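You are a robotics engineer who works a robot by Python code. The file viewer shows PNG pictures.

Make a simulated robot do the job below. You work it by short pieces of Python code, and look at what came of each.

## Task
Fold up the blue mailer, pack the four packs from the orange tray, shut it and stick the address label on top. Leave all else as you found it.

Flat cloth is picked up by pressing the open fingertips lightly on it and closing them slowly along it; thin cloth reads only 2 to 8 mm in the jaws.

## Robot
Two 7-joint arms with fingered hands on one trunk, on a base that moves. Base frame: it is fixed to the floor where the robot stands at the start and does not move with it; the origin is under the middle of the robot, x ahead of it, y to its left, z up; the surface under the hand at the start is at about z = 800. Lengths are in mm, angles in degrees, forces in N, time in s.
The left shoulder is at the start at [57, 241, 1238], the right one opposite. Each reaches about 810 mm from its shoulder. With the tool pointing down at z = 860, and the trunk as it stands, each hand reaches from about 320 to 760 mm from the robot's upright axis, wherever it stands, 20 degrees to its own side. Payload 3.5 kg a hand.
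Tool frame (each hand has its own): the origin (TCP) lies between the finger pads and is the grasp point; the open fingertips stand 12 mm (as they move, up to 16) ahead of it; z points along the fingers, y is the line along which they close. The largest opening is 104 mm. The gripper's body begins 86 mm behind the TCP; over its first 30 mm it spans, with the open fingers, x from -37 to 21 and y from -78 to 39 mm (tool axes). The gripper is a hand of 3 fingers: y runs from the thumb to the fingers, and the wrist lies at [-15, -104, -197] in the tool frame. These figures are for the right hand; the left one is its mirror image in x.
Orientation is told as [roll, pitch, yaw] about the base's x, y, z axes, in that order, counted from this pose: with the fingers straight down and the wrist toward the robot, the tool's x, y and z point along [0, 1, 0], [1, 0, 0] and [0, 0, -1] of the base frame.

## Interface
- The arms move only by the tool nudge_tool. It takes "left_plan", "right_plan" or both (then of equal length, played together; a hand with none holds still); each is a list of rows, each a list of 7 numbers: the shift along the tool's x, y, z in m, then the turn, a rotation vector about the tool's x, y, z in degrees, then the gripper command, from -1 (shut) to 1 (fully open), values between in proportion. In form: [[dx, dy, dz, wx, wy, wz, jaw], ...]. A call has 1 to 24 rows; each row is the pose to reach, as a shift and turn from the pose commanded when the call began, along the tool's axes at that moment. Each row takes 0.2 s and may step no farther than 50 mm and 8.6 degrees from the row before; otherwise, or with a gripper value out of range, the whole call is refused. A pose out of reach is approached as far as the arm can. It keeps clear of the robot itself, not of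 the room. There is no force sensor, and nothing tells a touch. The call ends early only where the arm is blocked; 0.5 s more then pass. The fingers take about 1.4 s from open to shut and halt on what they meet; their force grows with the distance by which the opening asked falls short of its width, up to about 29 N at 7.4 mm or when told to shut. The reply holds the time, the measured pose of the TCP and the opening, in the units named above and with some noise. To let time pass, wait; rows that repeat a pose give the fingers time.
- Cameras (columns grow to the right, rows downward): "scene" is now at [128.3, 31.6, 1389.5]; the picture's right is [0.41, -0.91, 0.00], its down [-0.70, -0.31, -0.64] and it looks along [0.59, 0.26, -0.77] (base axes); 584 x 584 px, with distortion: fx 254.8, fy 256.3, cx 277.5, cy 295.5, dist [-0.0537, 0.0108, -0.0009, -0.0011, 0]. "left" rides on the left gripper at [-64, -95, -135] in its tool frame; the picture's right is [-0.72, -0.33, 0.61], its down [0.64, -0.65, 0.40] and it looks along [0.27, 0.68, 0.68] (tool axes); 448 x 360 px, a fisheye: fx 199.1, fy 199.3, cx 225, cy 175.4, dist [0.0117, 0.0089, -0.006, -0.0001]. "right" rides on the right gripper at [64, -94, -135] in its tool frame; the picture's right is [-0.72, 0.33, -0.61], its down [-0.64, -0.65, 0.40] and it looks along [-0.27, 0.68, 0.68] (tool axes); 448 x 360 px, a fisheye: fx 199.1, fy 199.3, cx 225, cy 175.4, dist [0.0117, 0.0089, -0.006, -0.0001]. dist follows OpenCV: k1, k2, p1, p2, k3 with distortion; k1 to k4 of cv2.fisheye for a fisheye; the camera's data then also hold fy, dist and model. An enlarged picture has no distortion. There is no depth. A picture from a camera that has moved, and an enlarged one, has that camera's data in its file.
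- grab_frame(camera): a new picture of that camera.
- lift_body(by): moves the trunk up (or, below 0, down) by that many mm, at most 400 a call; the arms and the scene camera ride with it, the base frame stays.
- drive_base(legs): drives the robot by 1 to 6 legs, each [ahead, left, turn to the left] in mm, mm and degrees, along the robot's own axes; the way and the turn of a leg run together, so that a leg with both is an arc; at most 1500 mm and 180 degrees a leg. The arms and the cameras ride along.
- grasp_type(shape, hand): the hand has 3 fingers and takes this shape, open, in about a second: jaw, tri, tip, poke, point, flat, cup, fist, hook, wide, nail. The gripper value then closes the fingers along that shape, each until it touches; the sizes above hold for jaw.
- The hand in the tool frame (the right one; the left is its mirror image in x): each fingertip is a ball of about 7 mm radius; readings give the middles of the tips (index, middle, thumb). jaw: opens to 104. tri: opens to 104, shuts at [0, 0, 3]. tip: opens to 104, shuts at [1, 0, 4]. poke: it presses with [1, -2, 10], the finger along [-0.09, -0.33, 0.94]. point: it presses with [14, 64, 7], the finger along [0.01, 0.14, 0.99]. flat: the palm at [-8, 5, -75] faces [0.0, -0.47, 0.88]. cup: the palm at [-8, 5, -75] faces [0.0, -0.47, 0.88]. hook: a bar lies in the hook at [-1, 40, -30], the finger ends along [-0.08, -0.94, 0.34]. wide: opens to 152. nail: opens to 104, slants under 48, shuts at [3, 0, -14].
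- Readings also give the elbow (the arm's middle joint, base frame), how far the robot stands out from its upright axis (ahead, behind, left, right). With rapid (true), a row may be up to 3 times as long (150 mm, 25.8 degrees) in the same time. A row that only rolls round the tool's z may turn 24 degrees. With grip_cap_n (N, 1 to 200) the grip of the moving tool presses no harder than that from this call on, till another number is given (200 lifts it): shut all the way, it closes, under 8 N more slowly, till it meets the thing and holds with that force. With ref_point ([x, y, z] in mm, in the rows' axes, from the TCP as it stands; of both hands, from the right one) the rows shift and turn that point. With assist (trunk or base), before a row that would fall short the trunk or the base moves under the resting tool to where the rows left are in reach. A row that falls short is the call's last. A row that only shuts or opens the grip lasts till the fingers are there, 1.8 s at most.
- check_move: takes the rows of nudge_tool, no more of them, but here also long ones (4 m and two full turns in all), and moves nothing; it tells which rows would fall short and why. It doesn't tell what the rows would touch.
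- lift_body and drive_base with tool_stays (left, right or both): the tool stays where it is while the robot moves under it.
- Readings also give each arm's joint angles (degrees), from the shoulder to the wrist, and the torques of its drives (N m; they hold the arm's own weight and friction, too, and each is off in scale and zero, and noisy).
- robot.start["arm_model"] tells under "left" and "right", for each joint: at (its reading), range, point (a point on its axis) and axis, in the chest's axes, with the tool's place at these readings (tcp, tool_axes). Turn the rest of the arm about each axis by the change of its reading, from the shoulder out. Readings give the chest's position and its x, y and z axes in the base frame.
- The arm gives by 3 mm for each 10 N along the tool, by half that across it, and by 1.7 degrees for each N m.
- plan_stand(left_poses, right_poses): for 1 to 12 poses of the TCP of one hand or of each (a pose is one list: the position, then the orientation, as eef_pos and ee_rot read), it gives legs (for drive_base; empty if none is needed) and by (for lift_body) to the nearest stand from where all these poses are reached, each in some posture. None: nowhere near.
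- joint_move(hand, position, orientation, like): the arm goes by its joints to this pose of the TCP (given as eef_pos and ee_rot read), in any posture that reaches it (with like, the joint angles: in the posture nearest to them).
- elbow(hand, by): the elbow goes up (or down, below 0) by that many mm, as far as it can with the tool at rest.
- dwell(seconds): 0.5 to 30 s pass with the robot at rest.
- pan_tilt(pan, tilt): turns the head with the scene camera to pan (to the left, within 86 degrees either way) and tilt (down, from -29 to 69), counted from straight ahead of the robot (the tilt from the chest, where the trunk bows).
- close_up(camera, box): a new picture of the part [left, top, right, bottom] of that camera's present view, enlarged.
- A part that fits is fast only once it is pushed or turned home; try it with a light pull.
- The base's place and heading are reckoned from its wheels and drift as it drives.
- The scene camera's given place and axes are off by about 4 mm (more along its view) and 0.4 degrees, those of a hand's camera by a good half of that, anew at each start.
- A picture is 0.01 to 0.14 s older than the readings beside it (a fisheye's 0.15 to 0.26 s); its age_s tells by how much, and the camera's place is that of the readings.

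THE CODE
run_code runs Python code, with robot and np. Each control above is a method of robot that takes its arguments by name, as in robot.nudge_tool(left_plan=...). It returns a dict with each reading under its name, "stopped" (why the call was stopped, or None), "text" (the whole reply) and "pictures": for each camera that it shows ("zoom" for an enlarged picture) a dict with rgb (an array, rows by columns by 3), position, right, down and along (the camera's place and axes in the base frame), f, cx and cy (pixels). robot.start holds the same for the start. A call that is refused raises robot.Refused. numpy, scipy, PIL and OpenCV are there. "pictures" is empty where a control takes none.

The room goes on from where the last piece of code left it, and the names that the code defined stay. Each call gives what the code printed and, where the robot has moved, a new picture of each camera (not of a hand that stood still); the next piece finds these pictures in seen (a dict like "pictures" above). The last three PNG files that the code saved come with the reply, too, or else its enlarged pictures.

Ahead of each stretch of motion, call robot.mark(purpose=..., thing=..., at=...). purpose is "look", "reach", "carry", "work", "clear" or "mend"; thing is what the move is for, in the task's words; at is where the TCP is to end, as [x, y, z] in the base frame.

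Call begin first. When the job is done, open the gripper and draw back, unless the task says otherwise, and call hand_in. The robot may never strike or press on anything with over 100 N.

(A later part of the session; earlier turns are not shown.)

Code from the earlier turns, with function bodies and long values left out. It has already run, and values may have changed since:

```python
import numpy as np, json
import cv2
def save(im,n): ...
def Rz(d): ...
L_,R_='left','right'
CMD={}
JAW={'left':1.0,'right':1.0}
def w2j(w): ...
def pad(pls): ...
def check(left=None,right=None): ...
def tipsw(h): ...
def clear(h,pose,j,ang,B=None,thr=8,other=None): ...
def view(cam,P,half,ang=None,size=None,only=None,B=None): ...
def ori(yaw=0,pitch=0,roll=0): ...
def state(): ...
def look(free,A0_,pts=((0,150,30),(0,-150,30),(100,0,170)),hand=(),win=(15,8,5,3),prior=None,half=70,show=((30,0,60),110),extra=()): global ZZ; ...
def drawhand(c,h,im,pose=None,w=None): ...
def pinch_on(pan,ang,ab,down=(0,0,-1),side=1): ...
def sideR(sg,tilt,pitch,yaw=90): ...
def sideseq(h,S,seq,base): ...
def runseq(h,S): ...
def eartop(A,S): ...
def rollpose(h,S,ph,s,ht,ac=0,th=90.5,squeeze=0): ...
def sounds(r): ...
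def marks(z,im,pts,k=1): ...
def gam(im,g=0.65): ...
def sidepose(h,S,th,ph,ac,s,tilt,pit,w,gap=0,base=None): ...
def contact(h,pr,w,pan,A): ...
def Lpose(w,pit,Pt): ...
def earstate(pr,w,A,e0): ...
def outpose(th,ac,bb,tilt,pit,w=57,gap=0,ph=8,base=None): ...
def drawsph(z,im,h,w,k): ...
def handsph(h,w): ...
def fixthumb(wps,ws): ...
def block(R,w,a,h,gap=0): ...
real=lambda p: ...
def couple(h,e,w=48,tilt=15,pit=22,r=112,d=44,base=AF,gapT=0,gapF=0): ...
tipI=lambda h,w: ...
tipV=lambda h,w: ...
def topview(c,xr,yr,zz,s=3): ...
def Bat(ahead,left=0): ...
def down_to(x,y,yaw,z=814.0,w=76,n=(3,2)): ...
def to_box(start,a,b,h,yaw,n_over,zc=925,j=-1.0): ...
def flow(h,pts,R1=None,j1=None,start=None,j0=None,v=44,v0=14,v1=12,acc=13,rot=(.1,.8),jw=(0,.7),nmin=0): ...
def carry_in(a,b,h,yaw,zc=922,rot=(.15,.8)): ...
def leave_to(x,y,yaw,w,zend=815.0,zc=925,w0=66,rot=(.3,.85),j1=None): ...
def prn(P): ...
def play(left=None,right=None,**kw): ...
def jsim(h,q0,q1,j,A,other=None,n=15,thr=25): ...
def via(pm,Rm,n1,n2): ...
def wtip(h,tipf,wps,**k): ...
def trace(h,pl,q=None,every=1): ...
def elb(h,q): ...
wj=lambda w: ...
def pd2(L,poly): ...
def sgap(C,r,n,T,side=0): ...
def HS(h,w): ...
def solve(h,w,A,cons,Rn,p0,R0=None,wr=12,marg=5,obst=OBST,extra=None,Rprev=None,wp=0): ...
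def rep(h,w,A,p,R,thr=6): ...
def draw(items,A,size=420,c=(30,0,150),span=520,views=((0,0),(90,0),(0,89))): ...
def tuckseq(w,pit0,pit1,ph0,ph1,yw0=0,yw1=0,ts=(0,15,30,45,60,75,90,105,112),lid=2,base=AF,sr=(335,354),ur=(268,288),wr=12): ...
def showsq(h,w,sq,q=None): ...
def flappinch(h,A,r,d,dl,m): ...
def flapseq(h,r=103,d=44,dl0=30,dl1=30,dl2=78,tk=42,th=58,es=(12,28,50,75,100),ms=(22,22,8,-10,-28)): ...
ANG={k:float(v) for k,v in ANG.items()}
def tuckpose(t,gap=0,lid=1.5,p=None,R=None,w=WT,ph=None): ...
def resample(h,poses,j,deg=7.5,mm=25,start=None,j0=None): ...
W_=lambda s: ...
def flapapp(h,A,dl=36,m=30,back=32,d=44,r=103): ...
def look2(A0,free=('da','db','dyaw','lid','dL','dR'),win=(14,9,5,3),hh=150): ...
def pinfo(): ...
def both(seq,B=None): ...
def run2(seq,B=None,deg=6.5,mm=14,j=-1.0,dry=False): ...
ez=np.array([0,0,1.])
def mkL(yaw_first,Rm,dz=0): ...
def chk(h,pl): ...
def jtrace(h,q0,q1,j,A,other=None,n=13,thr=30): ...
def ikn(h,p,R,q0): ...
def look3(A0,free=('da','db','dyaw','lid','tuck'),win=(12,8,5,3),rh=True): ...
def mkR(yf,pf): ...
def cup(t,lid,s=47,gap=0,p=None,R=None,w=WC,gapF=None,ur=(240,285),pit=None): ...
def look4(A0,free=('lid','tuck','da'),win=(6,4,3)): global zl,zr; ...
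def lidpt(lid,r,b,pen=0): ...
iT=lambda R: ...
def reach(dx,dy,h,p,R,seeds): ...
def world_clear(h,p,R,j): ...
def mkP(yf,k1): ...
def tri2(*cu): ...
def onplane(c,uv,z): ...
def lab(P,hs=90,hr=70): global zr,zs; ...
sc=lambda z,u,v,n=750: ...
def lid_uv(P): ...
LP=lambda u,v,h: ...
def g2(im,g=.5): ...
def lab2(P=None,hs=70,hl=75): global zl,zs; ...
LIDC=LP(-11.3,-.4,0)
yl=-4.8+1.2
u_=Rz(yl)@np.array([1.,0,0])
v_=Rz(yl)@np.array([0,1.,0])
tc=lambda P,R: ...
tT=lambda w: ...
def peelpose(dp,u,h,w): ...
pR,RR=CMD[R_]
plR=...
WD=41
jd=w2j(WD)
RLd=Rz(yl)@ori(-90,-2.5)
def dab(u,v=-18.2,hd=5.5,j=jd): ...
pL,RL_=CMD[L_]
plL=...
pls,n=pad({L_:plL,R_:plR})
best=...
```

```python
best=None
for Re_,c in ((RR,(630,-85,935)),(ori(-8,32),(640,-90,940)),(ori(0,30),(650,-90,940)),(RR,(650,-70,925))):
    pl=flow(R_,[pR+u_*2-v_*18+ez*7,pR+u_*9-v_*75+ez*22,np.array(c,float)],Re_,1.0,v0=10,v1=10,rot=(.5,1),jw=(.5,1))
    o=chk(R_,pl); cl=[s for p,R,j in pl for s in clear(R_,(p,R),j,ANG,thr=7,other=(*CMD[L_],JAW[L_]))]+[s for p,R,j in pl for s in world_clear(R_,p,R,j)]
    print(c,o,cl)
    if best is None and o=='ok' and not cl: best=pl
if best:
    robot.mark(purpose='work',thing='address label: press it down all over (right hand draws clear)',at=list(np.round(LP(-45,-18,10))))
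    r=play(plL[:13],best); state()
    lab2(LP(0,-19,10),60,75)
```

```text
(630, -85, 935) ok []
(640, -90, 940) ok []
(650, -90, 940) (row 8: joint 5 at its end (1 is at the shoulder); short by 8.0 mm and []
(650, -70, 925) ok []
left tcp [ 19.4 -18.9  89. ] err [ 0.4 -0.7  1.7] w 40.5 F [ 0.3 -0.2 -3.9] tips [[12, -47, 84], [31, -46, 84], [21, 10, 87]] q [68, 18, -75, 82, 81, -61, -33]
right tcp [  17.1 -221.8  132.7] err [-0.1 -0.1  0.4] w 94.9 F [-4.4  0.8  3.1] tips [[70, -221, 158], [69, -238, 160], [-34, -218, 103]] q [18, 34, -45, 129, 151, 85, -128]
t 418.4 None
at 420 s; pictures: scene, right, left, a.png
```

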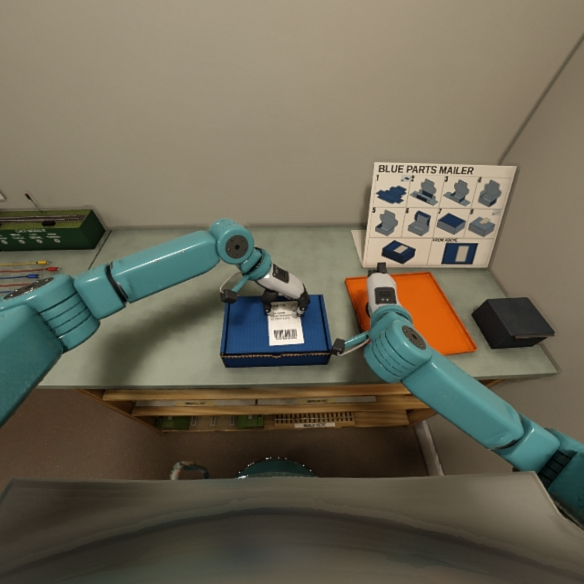

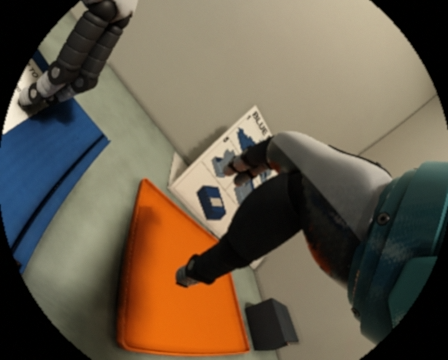

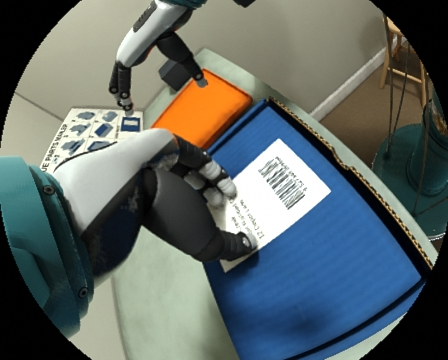

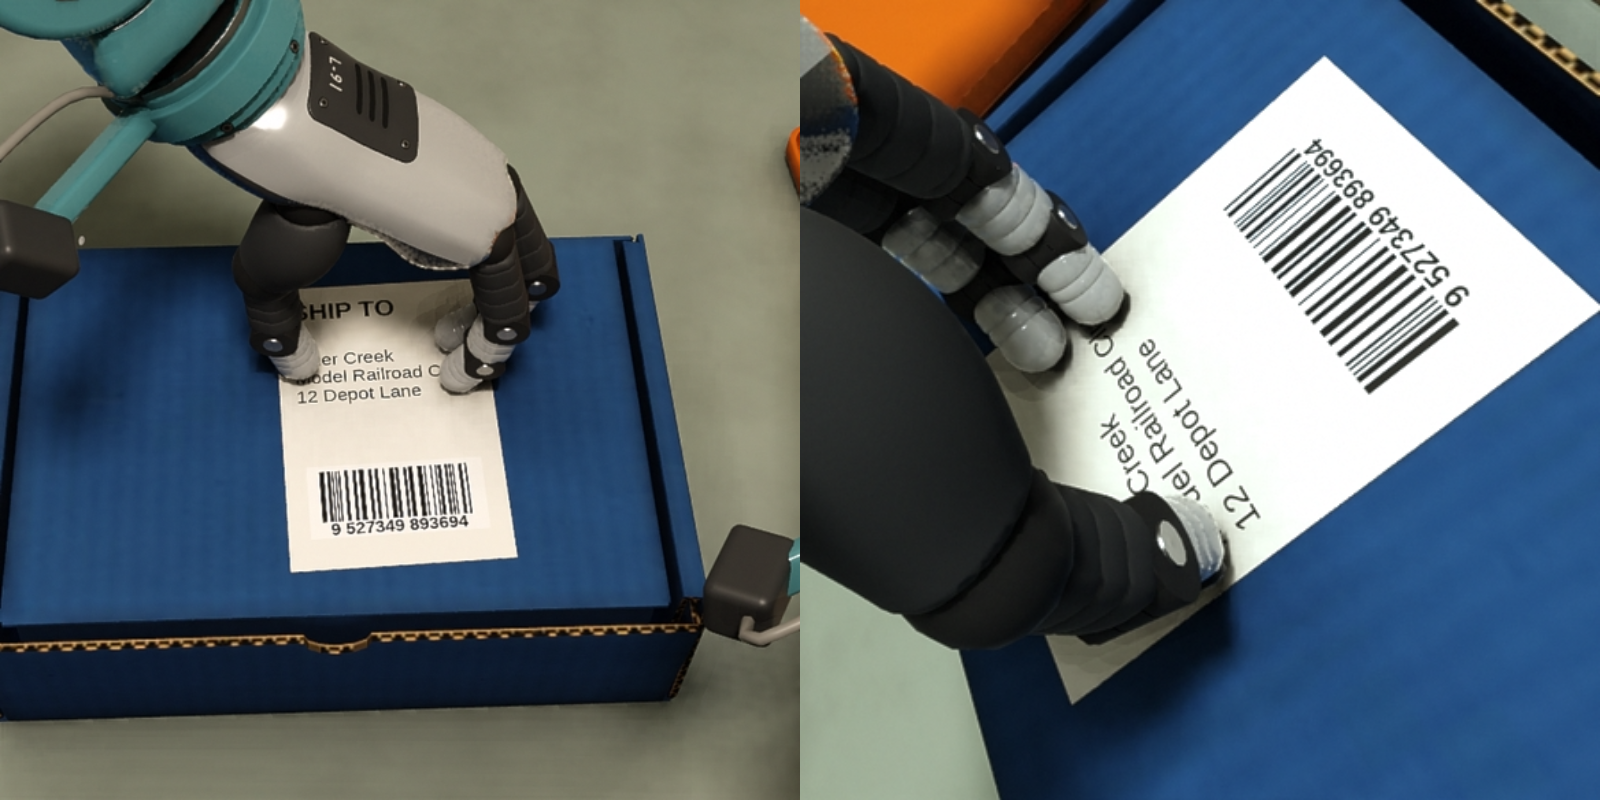

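```python
RLd=Rz(yl)@ori(-90,-1.2)
pl=[(LP(0,-18.6,21),RLd,jd)]+dab(-16,-19.3,hd=4.0)+[(LP(-31,-19.8,20),RLd,jd)]+dab(-45,-20.3,hd=3.0)
r=play(left=pl[:-1]); state(); print([lid_uv(t) for t in tipsw(L_)])
j0=w2j(5)
pl=[(LP(-45,-20.3,13),RLd,jd),(LP(-46,-20.5,19),RLd,w2j(22)),(LP(-47,-20.5,18),RLd,j0),(LP(-47,-20.5,12),RLd,j0),(LP(-47,-20.5,7),RLd,j0),(LP(-44,-20.5,6.2),RLd,j0)]+[(LP(u,-19.5+u*.035,7.2+u*.018),RLd,j0) for u in (-33,-19,-5)]
r=play(left=pl); state()
lab2(LP(0,-19,10),60,75)
```

```text
left tcp [-43.7 -21.9  85.2] err [-1.7 -1.6  7.9] w 40.7 F [  1.2  -0.6 -13.9] tips [[-49, -48, 81], [-33, -48, 82], [-43, 7, 82]] q [63, 23, -77, 98, 73, -58, -21]
right tcp [  16.6 -221.6  133.1] err [-0.6  0.1  0.8] w 94.9 F [-3.3  0.9  2.5] tips [[70, -221, 158], [68, -238, 161], [-34, -217, 103]] q [18, 34, -45, 129, 151, 85, -128]
t 424.5 None
[array([-52.3, -48. ,   6.8]), array([-36.1, -48.3,   7.5]), array([-45.6,   7.1,   8.1])]
left tcp [ -3.7 -21.4  84.8] err [-1.7 -1.7  3.4] w 5.7 F [ 2.1 -0.8 -6. ] tips [[-10, -30, 82], [7, -30, 82], [-4, -12, 82]] q [66, 20, -76, 88, 78, -59, -29]
right tcp [  16.8 -221.8  133.1] err [-0.4 -0.1  0.8] w 94.9 F [-3.   0.9  2.3] tips [[70, -221, 158], [69, -239, 161], [-34, -218, 103]] q [18, 34, -45, 129, 151, 85, -128]
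t 427.1 None
at 428 s; pictures: scene, left, a.png
```

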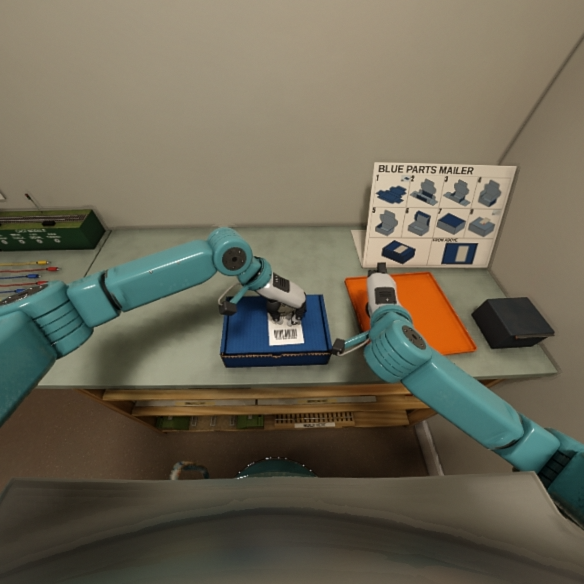

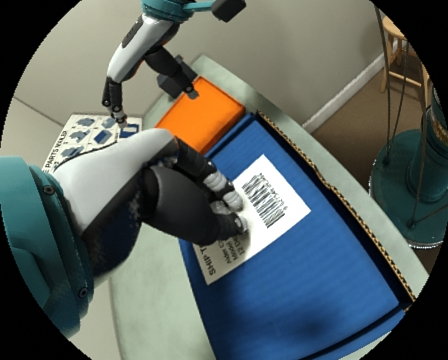

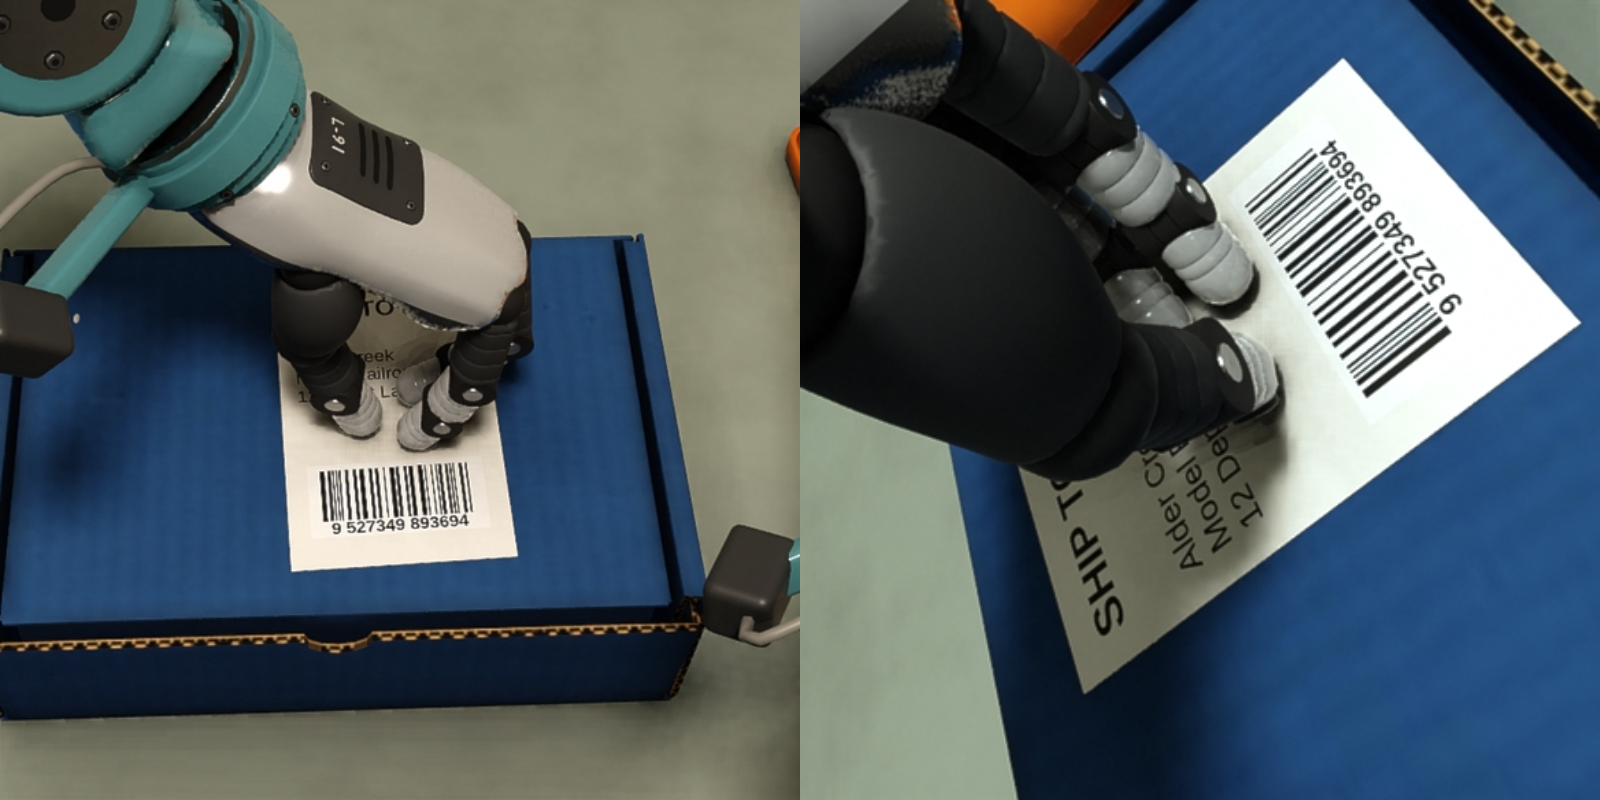

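```python
pl=[(LP(u,-19+u*.03,6.6+u*.018),RLd,j0) for u in (6,20,34,46,52)]
r=play(left=pl); state()
robot.mark(purpose='clear',thing='blue mailer, finished',at=list(np.round(LP(0,190,150))))
pl=flow(L_,[LP(52,-16,35),LP(40,50,100),LP(0,190,150)],Rz(yl)@ori(-80,10),1.0,v0=8,v1=12,rot=(.3,1),jw=(.3,1))
r=play(left=pl); state()
zb=view('scene',LP(0,0,0),130)[0]
tv=topview(zb,(LIDC[0]-110,LIDC[0]+110),(LIDC[1]-150,LIDC[1]+150),878,s=3)
zl=view('left',LP(0,0,-20),130)[0]
save(np.hstack([gam(tv),cv2.resize(gam(zl['rgb']),(660,660))]),'a.png')
```

```text
left tcp [ 52.8 -18.1  86.2] err [-2.2 -0.6  4.4] w 6.5 F [  4.8  -0.3 -11.2] tips [[46, -27, 83], [63, -27, 83], [52, -7, 84]] q [68, 14, -73, 71, 85, -62, -43]
right tcp [  15.7 -221.5  132.3] err [-1.5  0.2  0. ] w 94.9 F [-1.8  0.6  1.7] tips [[69, -221, 157], [67, -238, 160], [-35, -217, 102]] q [18, 34, -45, 129, 151, 85, -128]
t 431.9 None
left tcp [  2.4 191.  224.6] err [-0.6  1.   0.3] w 80.0 F [ 0.1 -0.1 -0.3] tips [[4, 144, 228], [21, 147, 229], [-5, 237, 213]] q [64, 60, -55, 108, 106, -63, -41]
right tcp [  18.2 -221.8  132.3] err [ 0.9 -0.1  0. ] w 94.9 F [-2.1  0.4  1.9] tips [[71, -221, 157], [70, -239, 160], [-33, -218, 102]] q [18, 34, -45, 129, 151, 84, -128]
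t 434.7 None
at 436 s; pictures: scene, left, a.png
```

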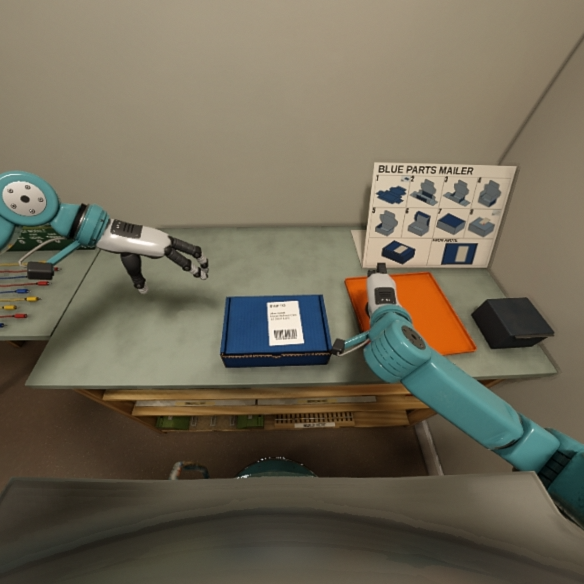

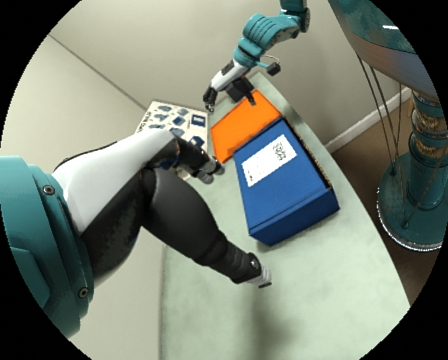

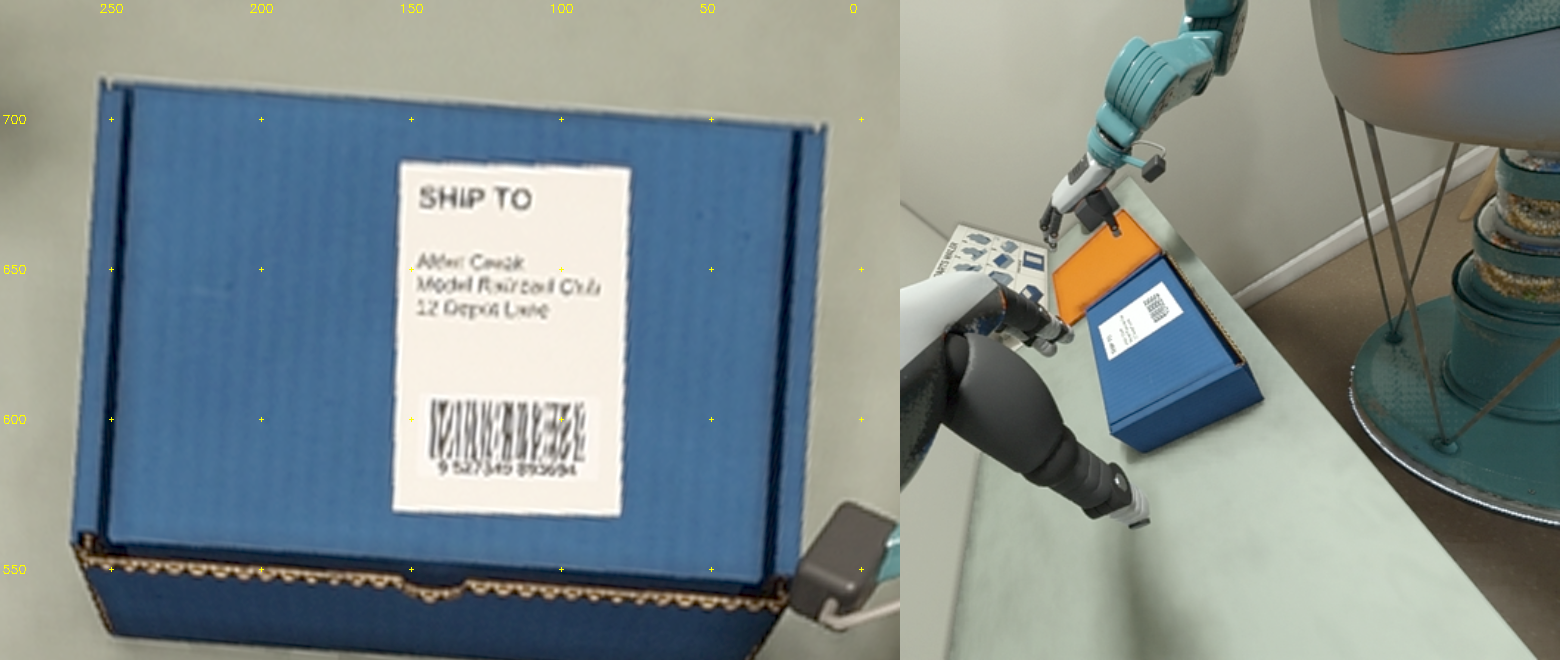

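```python
c0=robot.start['pictures']['scene']; c1=robot.grab_frame(camera='scene')['pictures']['scene']
a=topview(c0,(480,900),(-560,300),803,s=1); b=topview(c1,(480,900),(-560,300),803,s=1)
z=view('right',LP(0,-60,-20),110)[0]
save(np.hstack([np.vstack([a,b]),cv2.resize(gam(z['rgb']),(840,840))]),'a.png')
```

```text
at 439 s; pictures: a.png
```

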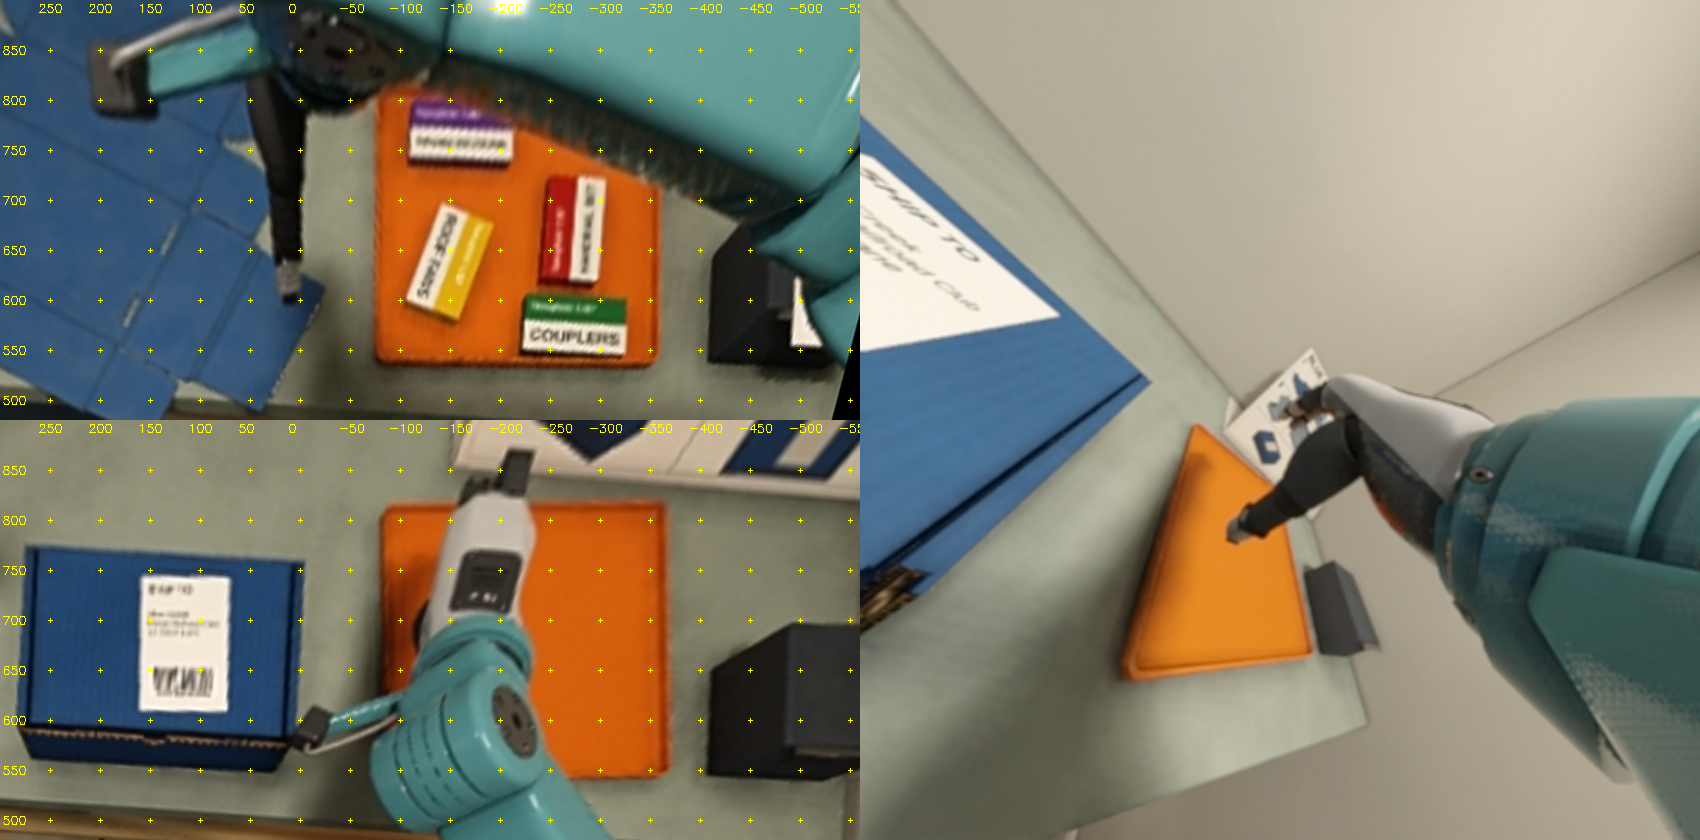

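Request:
hand_in()

```text
Handed in.
```

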